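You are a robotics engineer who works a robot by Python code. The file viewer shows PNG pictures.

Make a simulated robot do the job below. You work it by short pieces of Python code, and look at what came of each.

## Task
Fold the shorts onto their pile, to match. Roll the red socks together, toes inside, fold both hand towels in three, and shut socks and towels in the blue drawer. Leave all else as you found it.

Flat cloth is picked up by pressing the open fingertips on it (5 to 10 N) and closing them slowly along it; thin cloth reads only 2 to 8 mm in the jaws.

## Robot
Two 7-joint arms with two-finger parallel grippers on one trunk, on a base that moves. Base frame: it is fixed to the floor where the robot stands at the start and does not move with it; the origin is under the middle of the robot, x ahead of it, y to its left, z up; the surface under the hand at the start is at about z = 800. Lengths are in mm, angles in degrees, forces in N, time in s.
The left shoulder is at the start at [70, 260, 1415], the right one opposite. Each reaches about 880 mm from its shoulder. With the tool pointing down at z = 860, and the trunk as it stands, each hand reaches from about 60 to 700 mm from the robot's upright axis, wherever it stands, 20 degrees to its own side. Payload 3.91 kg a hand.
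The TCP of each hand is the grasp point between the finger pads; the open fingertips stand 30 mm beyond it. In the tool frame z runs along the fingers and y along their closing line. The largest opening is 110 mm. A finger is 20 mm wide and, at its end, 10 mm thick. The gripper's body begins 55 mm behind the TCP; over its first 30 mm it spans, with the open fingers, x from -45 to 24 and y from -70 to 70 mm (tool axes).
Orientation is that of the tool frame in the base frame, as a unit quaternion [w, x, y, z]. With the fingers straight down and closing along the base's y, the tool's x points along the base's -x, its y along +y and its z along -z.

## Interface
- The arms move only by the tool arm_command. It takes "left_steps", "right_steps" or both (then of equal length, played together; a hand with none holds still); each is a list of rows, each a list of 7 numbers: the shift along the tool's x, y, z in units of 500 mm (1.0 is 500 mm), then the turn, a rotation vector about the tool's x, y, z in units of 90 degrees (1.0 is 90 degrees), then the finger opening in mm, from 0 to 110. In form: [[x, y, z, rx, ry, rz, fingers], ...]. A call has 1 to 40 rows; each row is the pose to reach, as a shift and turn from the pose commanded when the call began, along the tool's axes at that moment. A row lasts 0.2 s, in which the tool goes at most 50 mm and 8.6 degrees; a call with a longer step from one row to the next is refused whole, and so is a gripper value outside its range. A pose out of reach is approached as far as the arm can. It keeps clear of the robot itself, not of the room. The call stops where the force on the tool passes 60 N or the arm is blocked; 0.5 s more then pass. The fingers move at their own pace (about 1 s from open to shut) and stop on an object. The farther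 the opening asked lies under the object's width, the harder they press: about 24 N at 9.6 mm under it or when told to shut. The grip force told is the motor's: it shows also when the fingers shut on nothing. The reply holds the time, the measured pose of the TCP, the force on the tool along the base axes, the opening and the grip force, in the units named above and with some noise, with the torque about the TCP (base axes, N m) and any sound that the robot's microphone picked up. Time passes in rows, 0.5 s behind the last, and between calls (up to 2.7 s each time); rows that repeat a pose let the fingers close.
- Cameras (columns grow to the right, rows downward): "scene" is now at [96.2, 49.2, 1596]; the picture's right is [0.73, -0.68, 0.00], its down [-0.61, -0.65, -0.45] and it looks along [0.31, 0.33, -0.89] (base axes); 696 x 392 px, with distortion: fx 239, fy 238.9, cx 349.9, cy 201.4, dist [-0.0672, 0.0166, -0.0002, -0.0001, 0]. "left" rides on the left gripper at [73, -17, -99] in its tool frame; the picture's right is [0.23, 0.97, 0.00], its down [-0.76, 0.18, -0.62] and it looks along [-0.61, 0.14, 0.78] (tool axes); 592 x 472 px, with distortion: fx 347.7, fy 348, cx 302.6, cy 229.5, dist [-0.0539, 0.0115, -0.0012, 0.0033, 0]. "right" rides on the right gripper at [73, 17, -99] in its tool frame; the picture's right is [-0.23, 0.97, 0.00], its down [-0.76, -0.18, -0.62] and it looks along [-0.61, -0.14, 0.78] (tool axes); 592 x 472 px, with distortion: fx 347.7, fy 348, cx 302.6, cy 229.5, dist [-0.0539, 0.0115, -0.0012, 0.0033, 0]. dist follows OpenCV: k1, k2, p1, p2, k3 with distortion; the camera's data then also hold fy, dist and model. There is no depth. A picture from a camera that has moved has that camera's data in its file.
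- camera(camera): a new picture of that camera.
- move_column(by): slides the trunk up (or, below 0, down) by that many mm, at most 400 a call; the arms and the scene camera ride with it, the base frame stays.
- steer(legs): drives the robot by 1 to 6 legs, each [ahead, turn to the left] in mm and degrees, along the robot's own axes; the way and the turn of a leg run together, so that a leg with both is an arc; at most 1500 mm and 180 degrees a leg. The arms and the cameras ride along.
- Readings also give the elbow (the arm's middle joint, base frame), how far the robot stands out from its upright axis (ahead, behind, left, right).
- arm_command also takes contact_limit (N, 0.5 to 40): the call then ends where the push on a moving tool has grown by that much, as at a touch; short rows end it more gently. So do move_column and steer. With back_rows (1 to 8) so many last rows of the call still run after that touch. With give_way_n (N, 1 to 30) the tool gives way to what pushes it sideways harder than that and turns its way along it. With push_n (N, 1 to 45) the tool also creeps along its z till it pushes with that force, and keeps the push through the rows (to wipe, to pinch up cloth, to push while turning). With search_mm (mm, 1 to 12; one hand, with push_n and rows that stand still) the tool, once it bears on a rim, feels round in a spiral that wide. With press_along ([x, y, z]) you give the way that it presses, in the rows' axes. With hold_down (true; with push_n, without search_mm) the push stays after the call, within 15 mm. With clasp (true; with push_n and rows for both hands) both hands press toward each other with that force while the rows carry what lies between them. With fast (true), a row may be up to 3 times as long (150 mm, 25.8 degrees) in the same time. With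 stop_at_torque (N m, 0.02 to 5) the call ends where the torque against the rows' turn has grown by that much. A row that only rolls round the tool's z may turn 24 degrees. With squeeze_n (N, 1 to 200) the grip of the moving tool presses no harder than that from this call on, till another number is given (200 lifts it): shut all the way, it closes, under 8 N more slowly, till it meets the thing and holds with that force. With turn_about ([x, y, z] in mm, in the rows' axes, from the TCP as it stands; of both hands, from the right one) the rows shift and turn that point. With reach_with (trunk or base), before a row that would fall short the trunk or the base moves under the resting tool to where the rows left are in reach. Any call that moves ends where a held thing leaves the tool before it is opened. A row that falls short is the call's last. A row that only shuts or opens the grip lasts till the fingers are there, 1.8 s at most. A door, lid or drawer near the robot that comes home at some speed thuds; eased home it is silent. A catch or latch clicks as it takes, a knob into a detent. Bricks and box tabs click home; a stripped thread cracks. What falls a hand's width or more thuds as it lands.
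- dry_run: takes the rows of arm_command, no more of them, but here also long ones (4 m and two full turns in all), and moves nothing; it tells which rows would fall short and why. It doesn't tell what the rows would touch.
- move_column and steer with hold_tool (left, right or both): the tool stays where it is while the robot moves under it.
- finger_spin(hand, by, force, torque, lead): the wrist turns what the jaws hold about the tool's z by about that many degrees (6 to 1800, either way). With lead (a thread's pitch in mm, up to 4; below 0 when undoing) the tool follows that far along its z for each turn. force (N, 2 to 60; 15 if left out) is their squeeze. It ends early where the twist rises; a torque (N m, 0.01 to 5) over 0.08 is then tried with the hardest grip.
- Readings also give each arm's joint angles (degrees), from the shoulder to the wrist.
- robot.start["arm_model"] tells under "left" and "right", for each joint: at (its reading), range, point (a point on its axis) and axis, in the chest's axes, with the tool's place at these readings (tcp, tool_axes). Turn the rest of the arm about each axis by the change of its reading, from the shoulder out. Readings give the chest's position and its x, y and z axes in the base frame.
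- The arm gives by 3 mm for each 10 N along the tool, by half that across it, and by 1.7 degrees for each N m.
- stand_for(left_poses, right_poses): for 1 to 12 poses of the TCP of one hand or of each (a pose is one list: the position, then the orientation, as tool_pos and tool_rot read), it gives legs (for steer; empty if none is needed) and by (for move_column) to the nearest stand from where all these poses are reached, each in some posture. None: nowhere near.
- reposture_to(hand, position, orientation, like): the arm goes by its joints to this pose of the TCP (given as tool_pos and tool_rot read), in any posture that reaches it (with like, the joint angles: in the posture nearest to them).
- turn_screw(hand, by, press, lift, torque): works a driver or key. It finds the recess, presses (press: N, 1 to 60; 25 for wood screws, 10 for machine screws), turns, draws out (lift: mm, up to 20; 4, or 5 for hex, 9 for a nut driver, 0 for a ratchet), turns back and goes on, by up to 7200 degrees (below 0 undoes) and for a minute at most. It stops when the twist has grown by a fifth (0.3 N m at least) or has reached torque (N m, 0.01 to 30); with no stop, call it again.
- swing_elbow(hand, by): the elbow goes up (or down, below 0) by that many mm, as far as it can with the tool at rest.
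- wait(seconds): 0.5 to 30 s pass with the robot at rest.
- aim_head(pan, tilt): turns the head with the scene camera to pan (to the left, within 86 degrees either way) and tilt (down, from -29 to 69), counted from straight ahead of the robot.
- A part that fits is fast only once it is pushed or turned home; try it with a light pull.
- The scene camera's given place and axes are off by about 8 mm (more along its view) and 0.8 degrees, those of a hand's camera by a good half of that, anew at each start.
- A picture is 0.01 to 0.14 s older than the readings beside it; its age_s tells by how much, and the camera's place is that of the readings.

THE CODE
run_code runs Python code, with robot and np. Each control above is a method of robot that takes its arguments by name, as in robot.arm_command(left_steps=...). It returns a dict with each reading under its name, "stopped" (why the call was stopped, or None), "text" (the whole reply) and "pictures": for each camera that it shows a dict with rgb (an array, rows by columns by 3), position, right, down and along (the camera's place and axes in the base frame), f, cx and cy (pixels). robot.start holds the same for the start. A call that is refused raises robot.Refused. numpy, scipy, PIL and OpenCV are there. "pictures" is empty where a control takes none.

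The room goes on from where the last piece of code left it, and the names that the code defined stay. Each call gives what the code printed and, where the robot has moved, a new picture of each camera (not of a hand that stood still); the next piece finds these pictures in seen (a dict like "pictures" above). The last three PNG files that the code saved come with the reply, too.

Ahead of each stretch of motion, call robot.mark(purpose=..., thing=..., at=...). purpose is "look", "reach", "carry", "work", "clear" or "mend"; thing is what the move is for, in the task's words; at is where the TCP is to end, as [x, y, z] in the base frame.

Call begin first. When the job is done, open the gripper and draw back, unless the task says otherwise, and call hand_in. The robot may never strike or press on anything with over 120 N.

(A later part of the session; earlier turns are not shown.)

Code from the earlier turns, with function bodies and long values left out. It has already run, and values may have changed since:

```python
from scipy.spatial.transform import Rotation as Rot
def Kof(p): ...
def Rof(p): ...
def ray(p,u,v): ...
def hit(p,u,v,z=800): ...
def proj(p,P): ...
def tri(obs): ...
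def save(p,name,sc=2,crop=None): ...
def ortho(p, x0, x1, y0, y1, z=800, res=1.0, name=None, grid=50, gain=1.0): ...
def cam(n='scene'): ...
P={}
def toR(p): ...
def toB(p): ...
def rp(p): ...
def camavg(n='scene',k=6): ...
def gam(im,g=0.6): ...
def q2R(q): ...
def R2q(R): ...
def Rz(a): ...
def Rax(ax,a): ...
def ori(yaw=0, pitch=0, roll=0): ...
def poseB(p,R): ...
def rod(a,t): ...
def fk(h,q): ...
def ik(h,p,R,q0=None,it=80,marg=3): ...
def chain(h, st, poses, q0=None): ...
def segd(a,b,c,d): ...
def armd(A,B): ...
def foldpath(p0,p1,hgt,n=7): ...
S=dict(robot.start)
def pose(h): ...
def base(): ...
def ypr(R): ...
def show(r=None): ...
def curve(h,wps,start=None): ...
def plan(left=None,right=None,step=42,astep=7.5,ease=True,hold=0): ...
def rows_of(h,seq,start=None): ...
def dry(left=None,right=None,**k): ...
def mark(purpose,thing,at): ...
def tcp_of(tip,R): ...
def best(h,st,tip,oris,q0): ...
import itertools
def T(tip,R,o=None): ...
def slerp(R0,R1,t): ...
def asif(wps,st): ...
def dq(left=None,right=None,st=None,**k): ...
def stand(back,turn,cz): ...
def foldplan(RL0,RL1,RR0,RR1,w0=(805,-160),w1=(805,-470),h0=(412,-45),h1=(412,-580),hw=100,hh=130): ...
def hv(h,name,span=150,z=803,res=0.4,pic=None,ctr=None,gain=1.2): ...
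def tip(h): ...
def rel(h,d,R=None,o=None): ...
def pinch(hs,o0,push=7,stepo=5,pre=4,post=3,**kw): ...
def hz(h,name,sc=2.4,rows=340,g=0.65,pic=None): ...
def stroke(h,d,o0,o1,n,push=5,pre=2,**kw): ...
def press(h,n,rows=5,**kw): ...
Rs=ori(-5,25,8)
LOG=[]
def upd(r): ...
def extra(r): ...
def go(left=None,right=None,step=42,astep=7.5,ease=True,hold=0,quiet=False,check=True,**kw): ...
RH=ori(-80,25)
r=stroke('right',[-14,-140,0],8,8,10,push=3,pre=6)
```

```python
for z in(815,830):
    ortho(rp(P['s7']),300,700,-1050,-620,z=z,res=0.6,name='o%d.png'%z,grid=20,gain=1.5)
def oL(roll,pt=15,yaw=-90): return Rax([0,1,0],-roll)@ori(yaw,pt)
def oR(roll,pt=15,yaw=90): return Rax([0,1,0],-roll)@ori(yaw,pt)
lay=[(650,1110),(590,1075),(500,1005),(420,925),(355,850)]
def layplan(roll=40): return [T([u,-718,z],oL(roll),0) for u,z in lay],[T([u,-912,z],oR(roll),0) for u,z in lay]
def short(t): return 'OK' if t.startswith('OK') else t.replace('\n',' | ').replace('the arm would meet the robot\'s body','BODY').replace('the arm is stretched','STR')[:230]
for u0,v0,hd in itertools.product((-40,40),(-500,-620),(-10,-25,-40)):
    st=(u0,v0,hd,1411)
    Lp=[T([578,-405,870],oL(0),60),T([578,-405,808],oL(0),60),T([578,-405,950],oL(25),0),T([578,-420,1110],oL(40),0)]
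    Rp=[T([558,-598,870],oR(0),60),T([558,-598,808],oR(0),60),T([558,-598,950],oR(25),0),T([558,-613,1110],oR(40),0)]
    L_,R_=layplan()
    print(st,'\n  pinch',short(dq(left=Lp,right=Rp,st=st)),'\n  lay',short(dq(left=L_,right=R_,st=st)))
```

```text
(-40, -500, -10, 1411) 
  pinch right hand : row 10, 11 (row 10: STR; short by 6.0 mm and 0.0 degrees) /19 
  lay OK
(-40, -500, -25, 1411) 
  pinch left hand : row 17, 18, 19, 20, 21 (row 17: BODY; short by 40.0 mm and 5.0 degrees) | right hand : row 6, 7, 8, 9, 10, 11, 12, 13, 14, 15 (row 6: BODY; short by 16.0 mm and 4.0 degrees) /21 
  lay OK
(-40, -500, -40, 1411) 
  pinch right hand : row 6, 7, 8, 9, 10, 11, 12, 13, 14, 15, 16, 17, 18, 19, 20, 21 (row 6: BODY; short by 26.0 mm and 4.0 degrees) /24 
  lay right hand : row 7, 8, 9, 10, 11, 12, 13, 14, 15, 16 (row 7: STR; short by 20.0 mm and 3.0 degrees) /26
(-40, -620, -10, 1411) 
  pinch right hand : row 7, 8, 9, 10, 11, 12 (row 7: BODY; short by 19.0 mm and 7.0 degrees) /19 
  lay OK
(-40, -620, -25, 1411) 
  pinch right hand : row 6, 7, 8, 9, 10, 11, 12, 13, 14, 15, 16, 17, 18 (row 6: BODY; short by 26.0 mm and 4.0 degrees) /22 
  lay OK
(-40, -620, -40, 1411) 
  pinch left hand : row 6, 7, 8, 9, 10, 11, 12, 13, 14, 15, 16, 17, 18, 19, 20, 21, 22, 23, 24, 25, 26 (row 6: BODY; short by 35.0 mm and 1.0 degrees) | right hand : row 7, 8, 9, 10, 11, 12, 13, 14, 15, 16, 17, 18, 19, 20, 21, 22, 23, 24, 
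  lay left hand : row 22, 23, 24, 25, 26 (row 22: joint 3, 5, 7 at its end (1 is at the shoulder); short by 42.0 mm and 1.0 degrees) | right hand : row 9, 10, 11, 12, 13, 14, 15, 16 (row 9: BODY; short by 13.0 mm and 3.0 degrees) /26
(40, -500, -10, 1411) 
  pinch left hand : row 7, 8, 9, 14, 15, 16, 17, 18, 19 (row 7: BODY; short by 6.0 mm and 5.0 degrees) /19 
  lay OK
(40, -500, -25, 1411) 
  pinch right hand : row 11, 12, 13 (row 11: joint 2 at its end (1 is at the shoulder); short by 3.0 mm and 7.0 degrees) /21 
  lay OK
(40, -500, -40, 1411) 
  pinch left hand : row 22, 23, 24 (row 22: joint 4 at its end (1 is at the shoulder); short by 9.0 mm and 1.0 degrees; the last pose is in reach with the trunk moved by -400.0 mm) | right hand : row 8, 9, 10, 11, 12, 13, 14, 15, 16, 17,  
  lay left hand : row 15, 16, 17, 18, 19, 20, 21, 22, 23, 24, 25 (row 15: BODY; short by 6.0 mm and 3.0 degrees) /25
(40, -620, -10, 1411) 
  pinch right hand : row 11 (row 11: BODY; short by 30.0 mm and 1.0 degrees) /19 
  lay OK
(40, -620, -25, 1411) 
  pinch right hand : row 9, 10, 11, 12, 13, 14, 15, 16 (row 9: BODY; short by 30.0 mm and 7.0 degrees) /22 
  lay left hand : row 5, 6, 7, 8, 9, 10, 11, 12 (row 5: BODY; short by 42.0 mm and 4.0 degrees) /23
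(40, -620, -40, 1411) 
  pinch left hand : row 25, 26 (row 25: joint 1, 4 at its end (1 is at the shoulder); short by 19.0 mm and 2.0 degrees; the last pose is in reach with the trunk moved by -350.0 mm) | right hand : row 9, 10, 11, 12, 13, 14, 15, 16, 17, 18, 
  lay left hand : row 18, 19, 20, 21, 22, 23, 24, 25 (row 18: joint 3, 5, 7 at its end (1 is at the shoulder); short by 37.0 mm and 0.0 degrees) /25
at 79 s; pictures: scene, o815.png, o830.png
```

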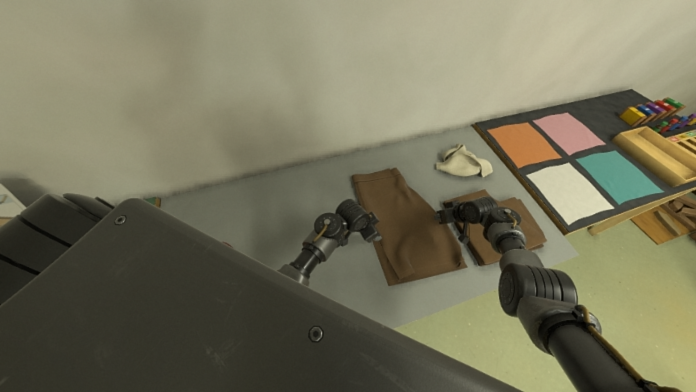

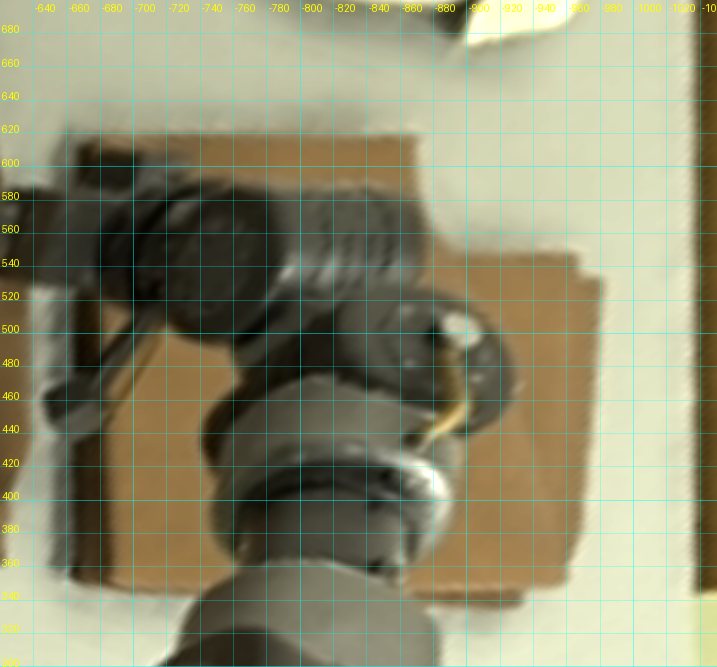

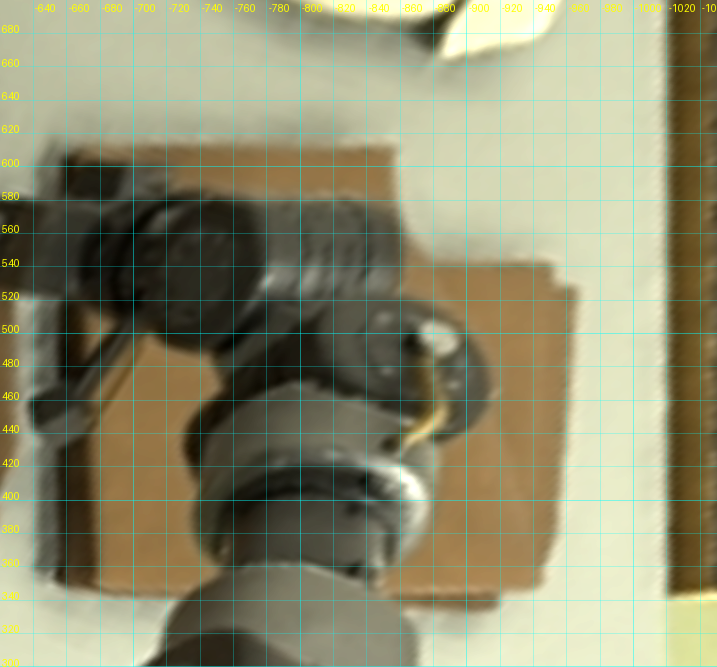

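```python
def RB(p):
    b=base(); return Rz(b[2])@np.array([p[0],p[1],0.])+np.array([b[0],b[1],p[2]])
def oB(y,p=0,r=0): return ori(base()[2]+y,p,r)
Lw=[rel('left',[0,4,40],o=60),(RB([430,200,925]),oB(-80,15),60)]
Rw=[rel('right',[0,0,40],o=20),(RB([450,-170,925]),oB(98,15),60)]
print(dq(left=Lw,right=Rw))
```

```text
OK /10
at 79 s; pictures: scene
```

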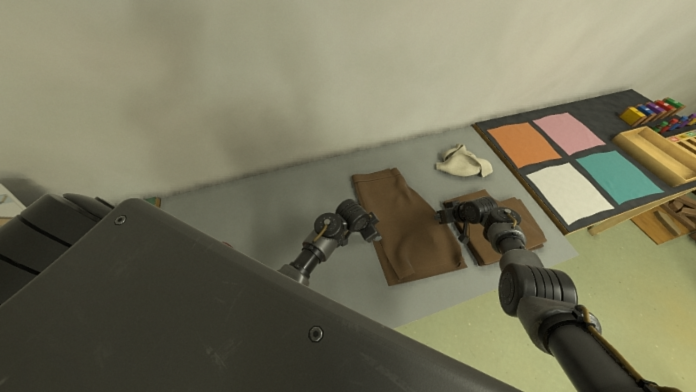

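```python
mark('clear','shorts',Lw[-1][0])
r=go(left=Lw,right=Rw)
P['s8']=camavg(k=6)
ortho(rp(P['s8']),300,950,-1050,-250,z=810,res=0.8,name='o1.png',grid=50,gain=1.5)
def wrap(a): return (a+180)%360-180
def legs_to(u,v,hd,back=False):
    b=base(); d=np.array([u-b[0],v-b[1]]); L=np.linalg.norm(d); a=np.degrees(np.arctan2(d[1],d[0]))+(180 if back else 0)
    return [[0,float(wrap(a-b[2]))],[float(-L if back else L),0],[0,float(wrap(hd-a))]]
lg=legs_to(15,-545,-8,True); print(lg)
mark('reach','shorts',[578,-405,900])
r=upd(robot.steer(legs=lg[:2])); show(r)
upd(robot.aim_head(pan=86,tilt=22))
P['s9']=camavg(k=6); save(P['s9'],'c1.png',2)
```

```text
left [ 609.4 -264.2  918.6] ypr [-122.9   15.2   -0.9] open 60.0 grip 0.0 F [0.1 0.3 0. ] elb [ 691.   23. 1188.] q [ 43.  38. -66. 100. -73. -28.  55.]
right [ 371.7 -549.8  924.8] ypr [54.9 14.7  0.5] open 60.5 grip 0.1 F [-0.4  0.2  0. ] elb [ 104. -647. 1176.] q [ 44.  29. -61.  91. -82. -27.  39.]
base (np.float64(157.0), np.float64(-117.7), -43.0, 1411.1) t 84.1
left joints allow a turn about the tool's z of: [240.0, -120.0]
right joints allow a turn about the tool's z of: [130.0, -220.0]
[[0, 114.61736137629964], [-450.276903693716, 0], [0, -79.61736137629961]]
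left [-43.9 -76.8 917.9] ypr [-7.4 15.1 -1. ] open 60.0 grip 0.0 F [-0.2  0.1 -0.3] elb [-339. -129. 1188.] q [ 43.  38. -66. 100. -73. -28.  55.]
right [ 315.5 -169.6  924.5] ypr [170.5  14.7   0.5] open 60.5 grip 0.0 F [-0.5 -0.2  0.1] elb [ 518. -371. 1176.] q [ 44.  29. -61.  91. -82. -27.  39.]
base (np.float64(19.6), np.float64(-549.6), 72.5, 1411.1) t 91.8
at 94 s; pictures: scene, right, left, o1.png, c1.png
```

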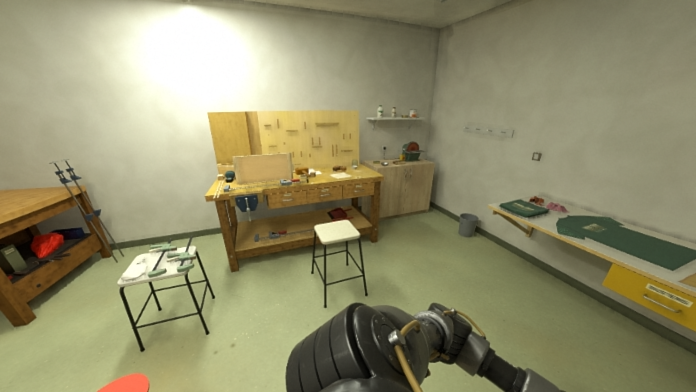

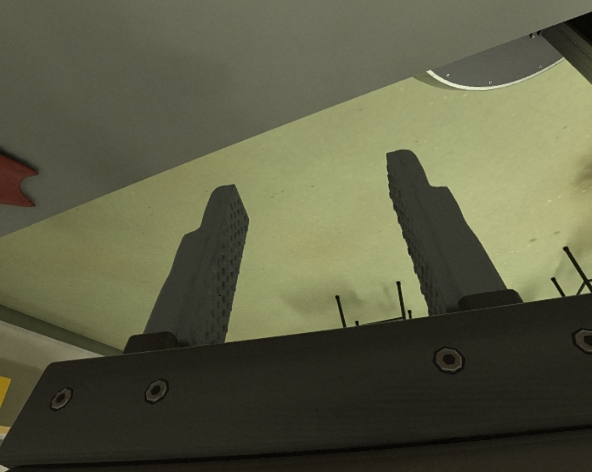

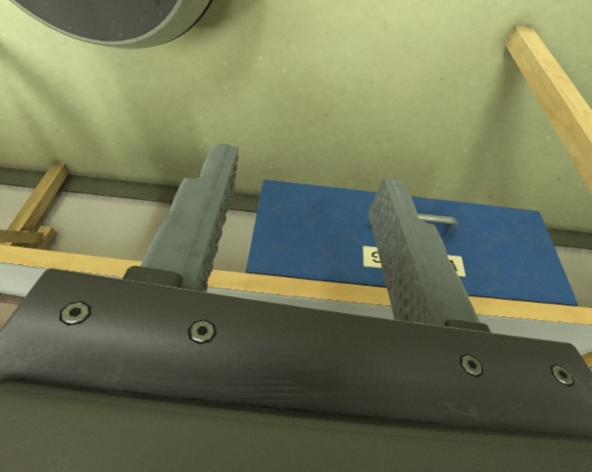

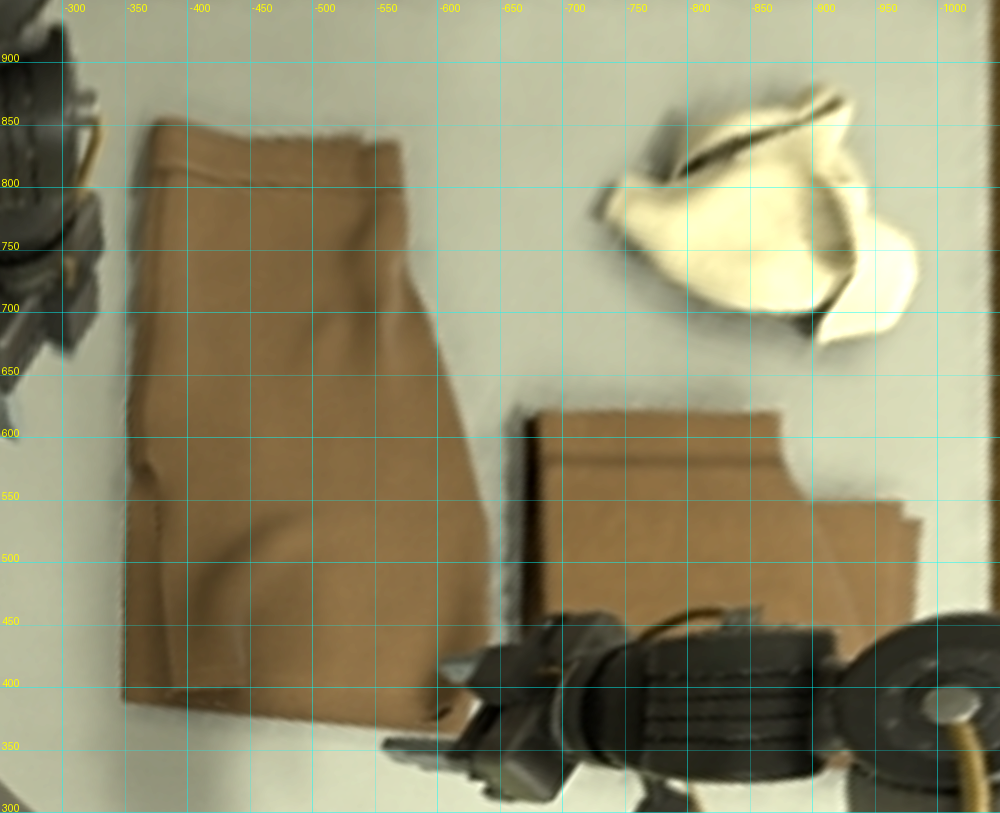

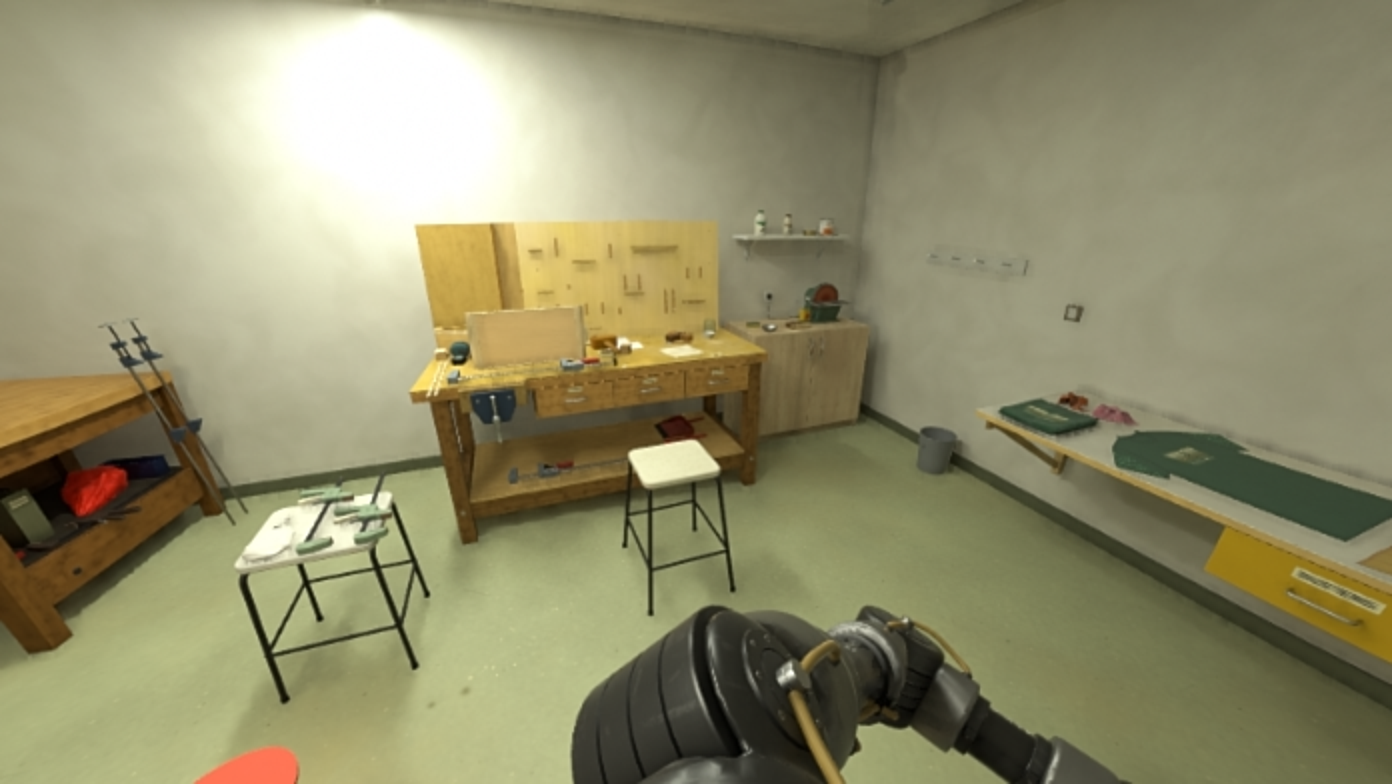

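```python
P['l9']=camavg('left',4); P['r9']=camavg('right',4)
save(gam(P['s9']['rgb'],.7),'c2.png',6,(480,180,696,330))
mark('look','hand towels',pose('left')[0])
upd(robot.aim_head(pan=0,tilt=40))
P['s10']=camavg(k=10); save(gam(P['s10']['rgb'],.7),'c1.png',2)
save(gam(P['s10']['rgb'],.7),'c3.png',4,(100,40,450,250))
```

```text
at 96 s; pictures: scene, c2.png, c1.png, c3.png
```

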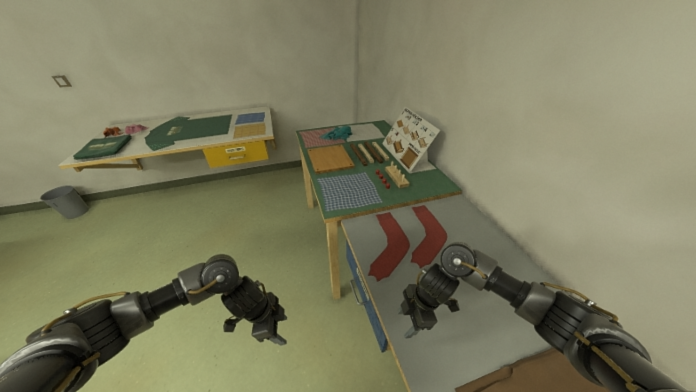

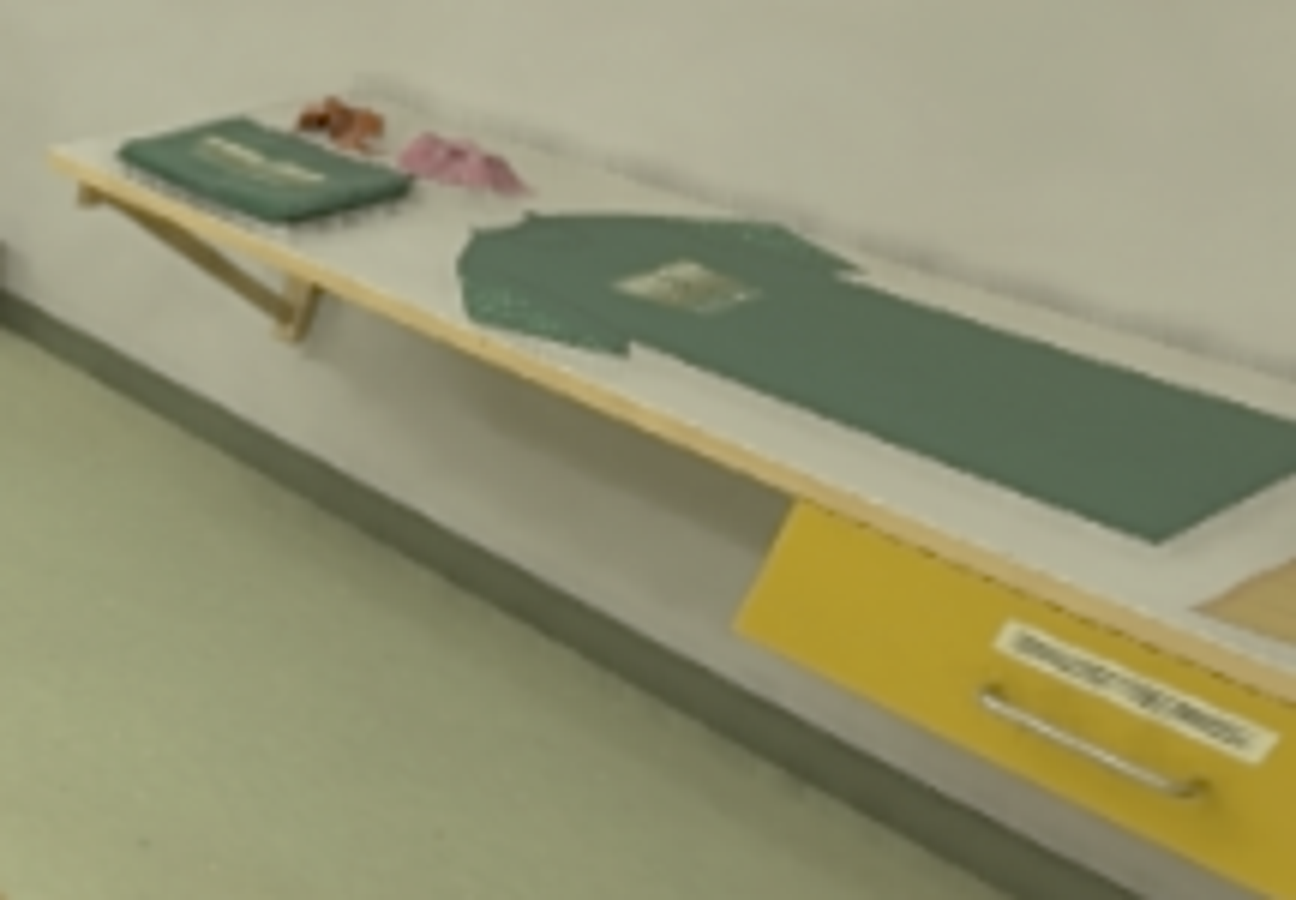

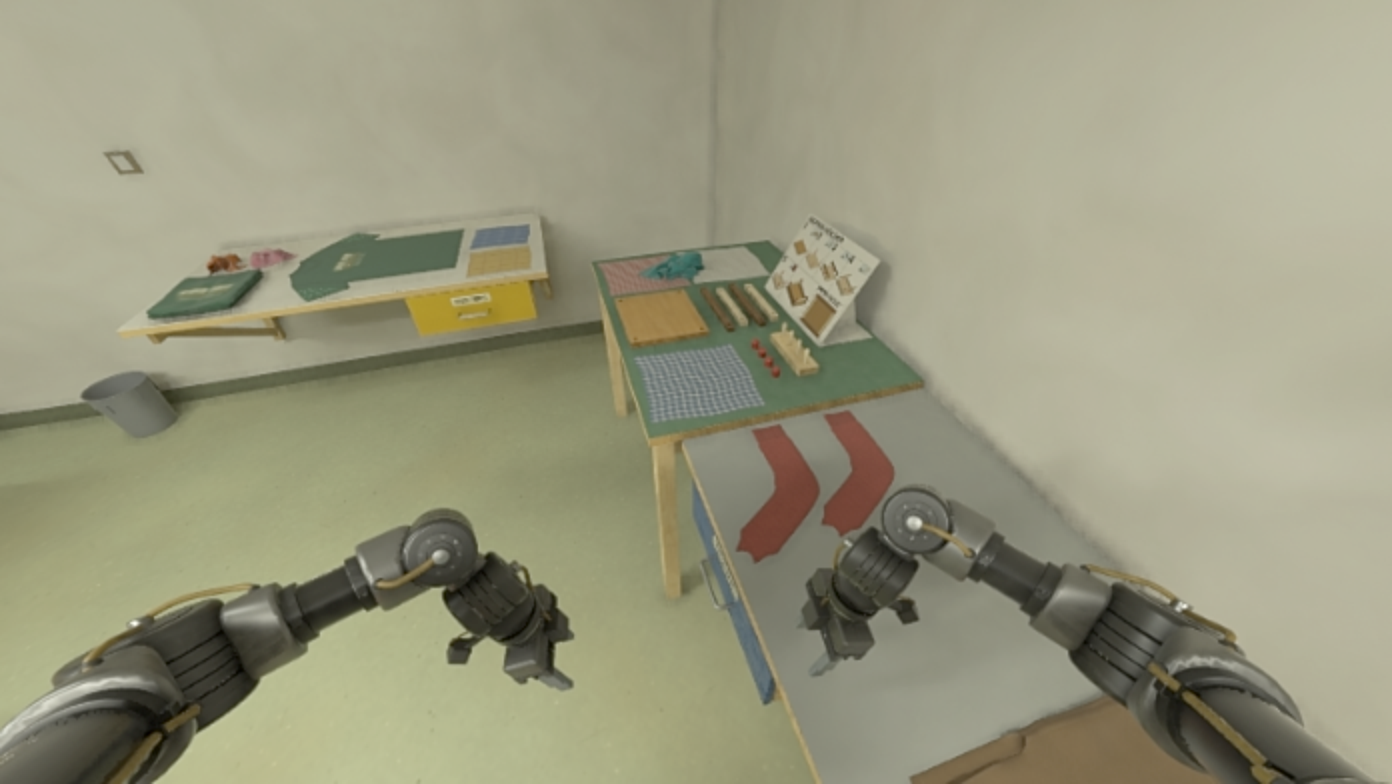

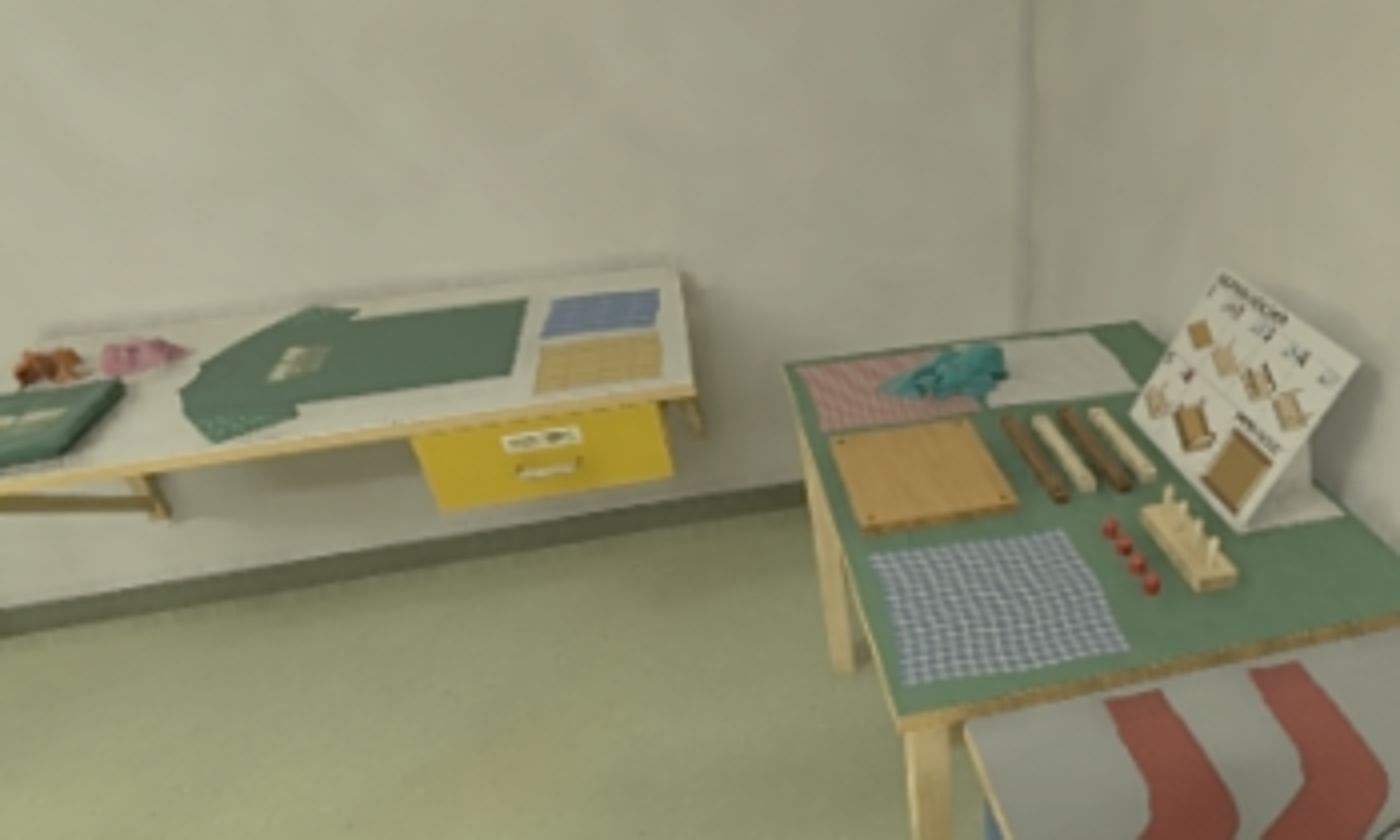

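```python
mark('reach','shorts',[578,-405,900])
r=upd(robot.steer(legs=[[0,-80.5]])); show(r)
upd(robot.aim_head(pan=-5,tilt=55))
P['s11']=camavg(k=6)
ortho(rp(P['s11']),300,950,-1050,-250,z=810,res=0.8,name='o1.png',grid=50,gain=1.4)
Lp=[T([578,-405,850],oL(0),60),T([578,-405,808],oL(0),60),T([578,-405,950],oL(25),0),T([590,-450,1110],oL(40),0)]
Rp=[T([558,-598,850],oR(0),60),T([558,-598,808],oR(0),60),T([558,-598,950],oR(25),0),T([580,-643,1110],oR(40),0)]
L_,R_=layplan()
print(dq(left=Lp,right=Rp)); print(dq(left=Lp+L_,right=Rp+R_))
```

```text
left [ 474.7 -407.2  918.6] ypr [-87.7  15.1  -0.9] open 60.0 grip 0.0 F [ 0.2  0.1 -0.3] elb [ 375. -125. 1188.] q [ 43.  38. -66. 100. -73. -28.  55.]
right [ 444.  -777.3  925.6] ypr [90.4 14.8  0.2] open 60.5 grip 0.0 F [-0.1  0.4 -0.1] elb [  282. -1012.  1176.] q [ 44.  29. -61.  92. -82. -27.  39.]
base (np.float64(21.4), np.float64(-544.6), -7.7, 1411.1) t 99.7
OK /15
OK /32
at 101 s; pictures: scene, right, left, o1.png
```

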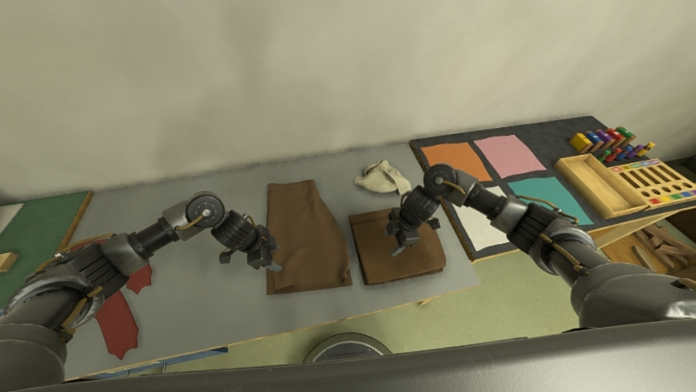

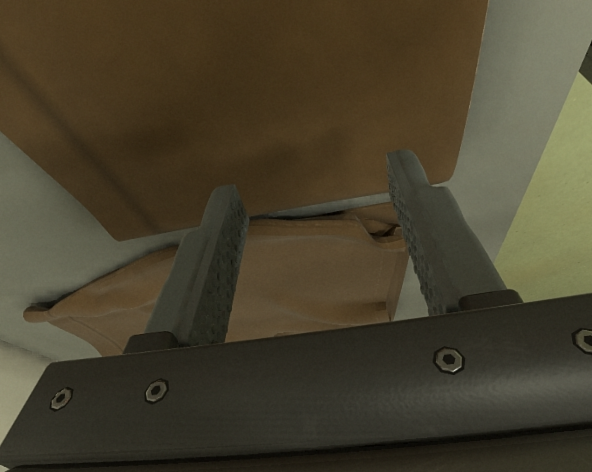

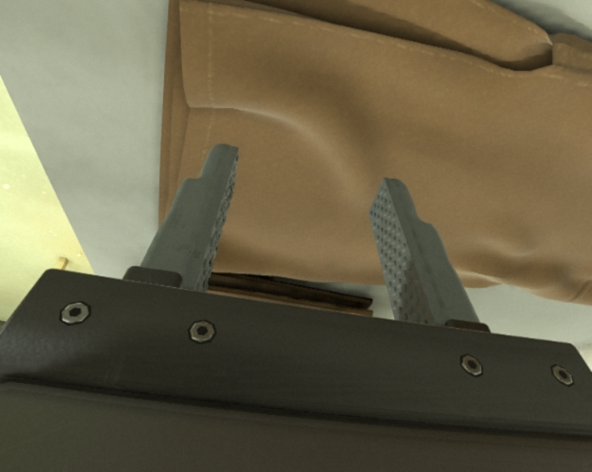

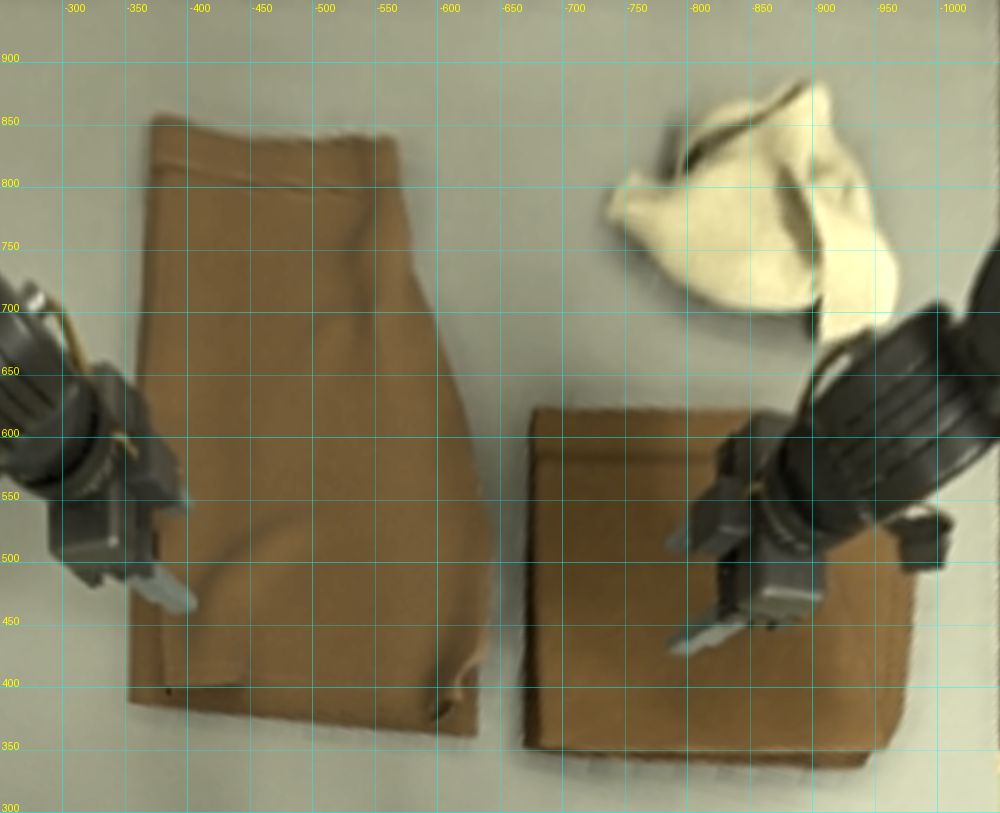

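```python
RLp=oL(0,12,-95); RRp=oR(0,12,85)
mark('reach','shorts',tcp_of([584,-402,808],RLp))
r=go(left=[T([570,-402,865],RLp,62),T([584,-402,822],RLp,62)],right=[T([550,-625,870],RRp,62),T([567,-587,822],RRp,62)],quiet=True)
r=go(left=[rel('left',[0,0,-16])],right=[rel('right',[0,0,-16])],step=8,ease=False,contact_limit=3,quiet=True); print(tip('left'),tip('right'))
mark('work','shorts',pose('left')[0])
r=pinch(['left','right'],62,push=8,stepo=7,pre=3,post=2)
hz('left','c1.png',2); hz('right','c2.png',2);
P['s7']=camavg(k=4)
ortho(rp(P['s7']),300,950,-1050,-250,z=810,res=0.8,name='o1.png',grid=50,gain=1.4);
```

```text
[ 583.8 -401.8  807.1] [ 567.2 -586.8  807.3]
left [ 583.8 -396.4  835.5] ypr [-95.   11.8   0.1] open 7.8 grip 20.4 F [-0.2  0.4  8.2] elb [ 418. -212. 1189.] q [ 50.  24. -74.  55. -61. -16.  20.]
right [ 566.7 -592.9  835.4] ypr [85.3 12.  -0.1] open 6.9 grip 3.0 F [-1.2  0.5  8.1] elb [ 362. -706. 1218.] q [  59.  -20. -124.   15.  -47.   20.   47.]
base (np.float64(21.4), np.float64(-544.6), -7.7, 1410.5) t 113.2
left_mean force: [-0.11, 0.38, 7.76]
right_mean force: [-0.8, 0.03, 7.77]
left joints allow a turn about the tool's z of: [230.0, -320.0]
right joints allow a turn about the tool's z of: [10.0, -240.0]
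[array([ 583.3, -402.6,  806.1]), array([ 567.2, -586.7,  806.1])]
at 113 s; pictures: scene, right, left, c1.png, c2.png, o1.png
```

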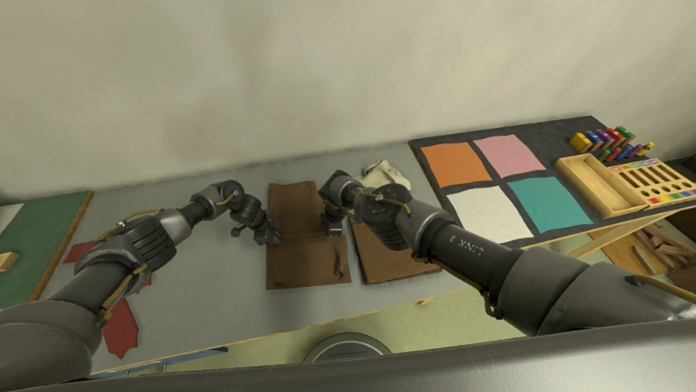

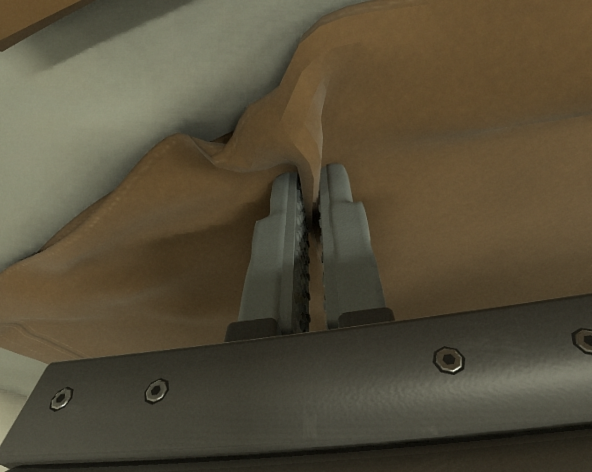

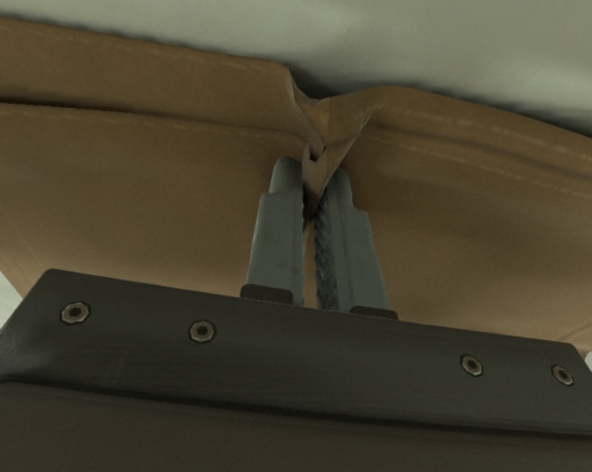

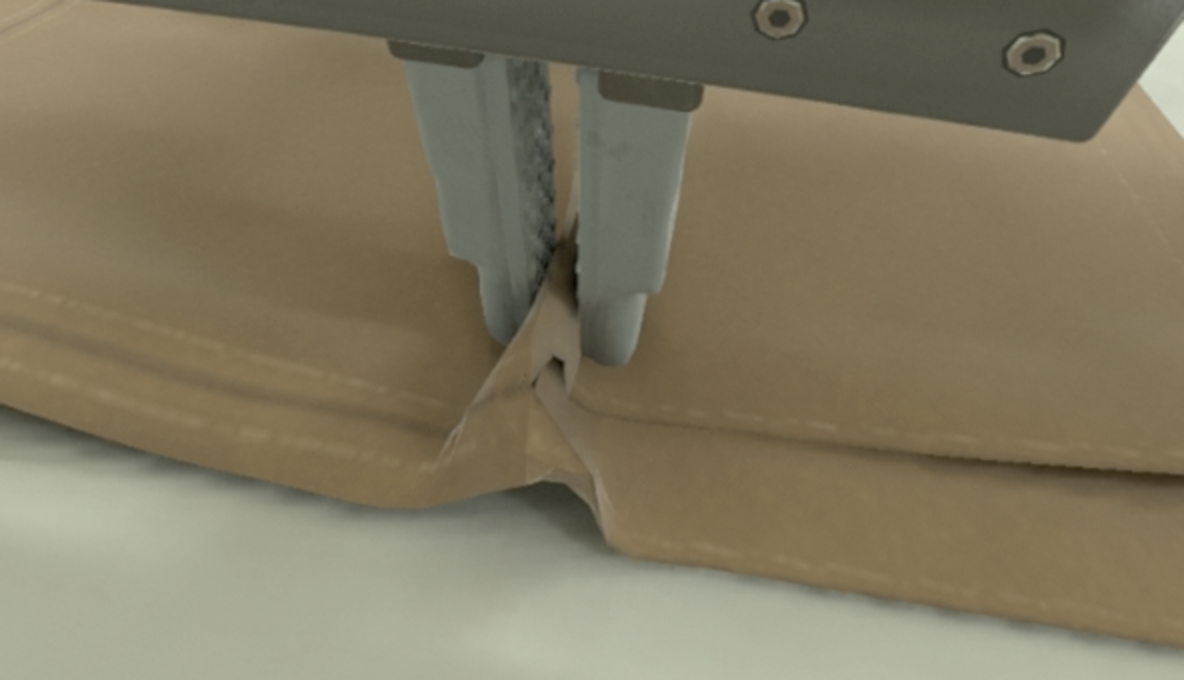

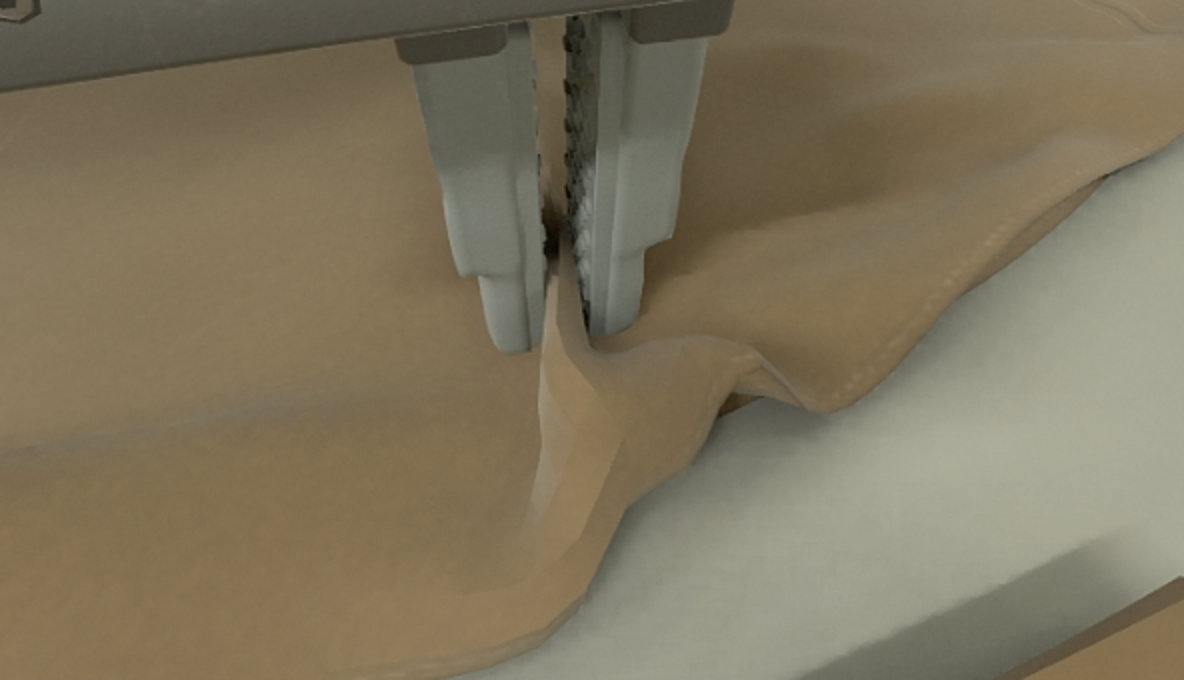

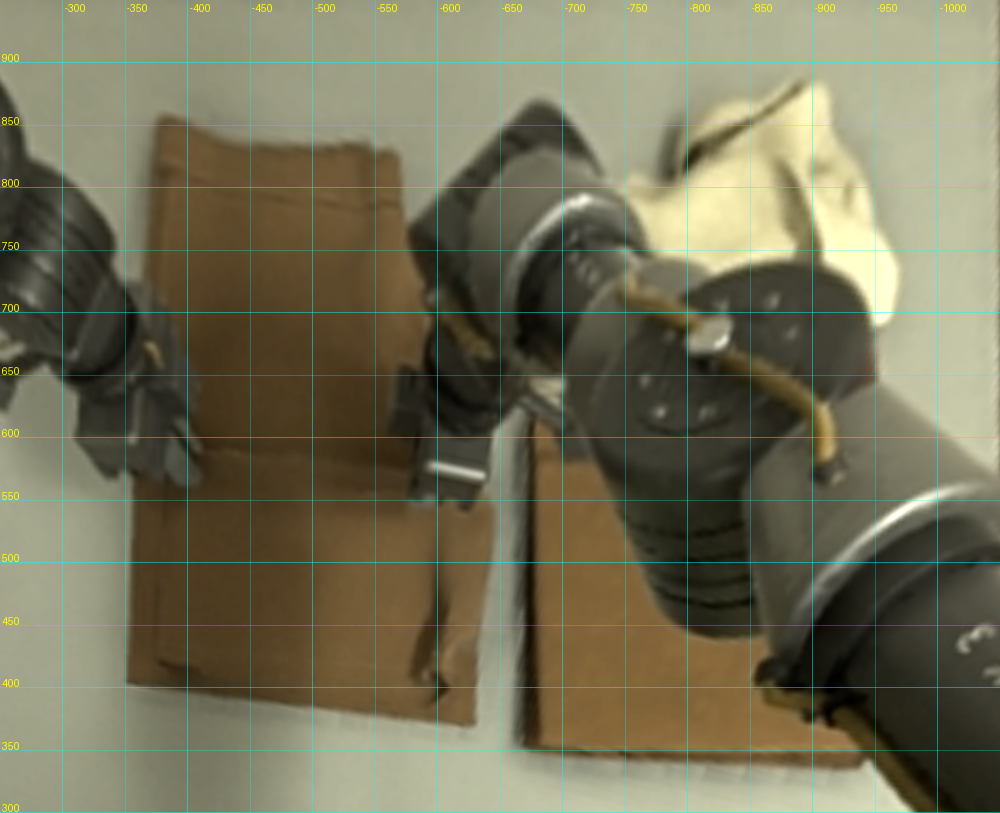

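```python
mark('work','shorts',tcp_of([584,-402,890],RLp))
a=tip('left');b_=tip('right')
r=go(left=[T(a+[0,0,4],RLp,0),T(a+[0,0,75],oL(8,12,-95),0)],right=[T(b_+[0,0,4],RRp,0),T(b_+[0,0,75],oR(8,12,85),0)],step=14)
hz('left','c1.png',2); hz('right','c2.png',2);
P['s7']=camavg(k=4); save(gam(P['s7']['rgb'],.7),'c3.png',5,(220,150,460,320))
```

```text
left [ 581.2 -395.5  906.5] ypr [-96.4  11.1   7.8] open 7.7 grip 20.2 F [ 0.  -0.8 -0.8] elb [ 408. -156. 1207.] q [ 50.  33. -70.  80. -65. -27.  33.]
right [ 563.2 -593.   907.7] ypr [86.4 12.4 -8. ] open 3.6 grip 24.1 F [ 0.1  0.4 -0.8] elb [ 401. -827. 1255.] q [  67.   -1. -102.   60.  -53.  -14.   54.]
base (np.float64(21.4), np.float64(-544.6), -7.7, 1410.8) t 115.1
left joints allow a turn about the tool's z of: [240.0, -150.0]
right joints allow a turn about the tool's z of: [190.0, -260.0]
at 115 s; pictures: scene, right, left, c1.png, c2.png, c3.png
```

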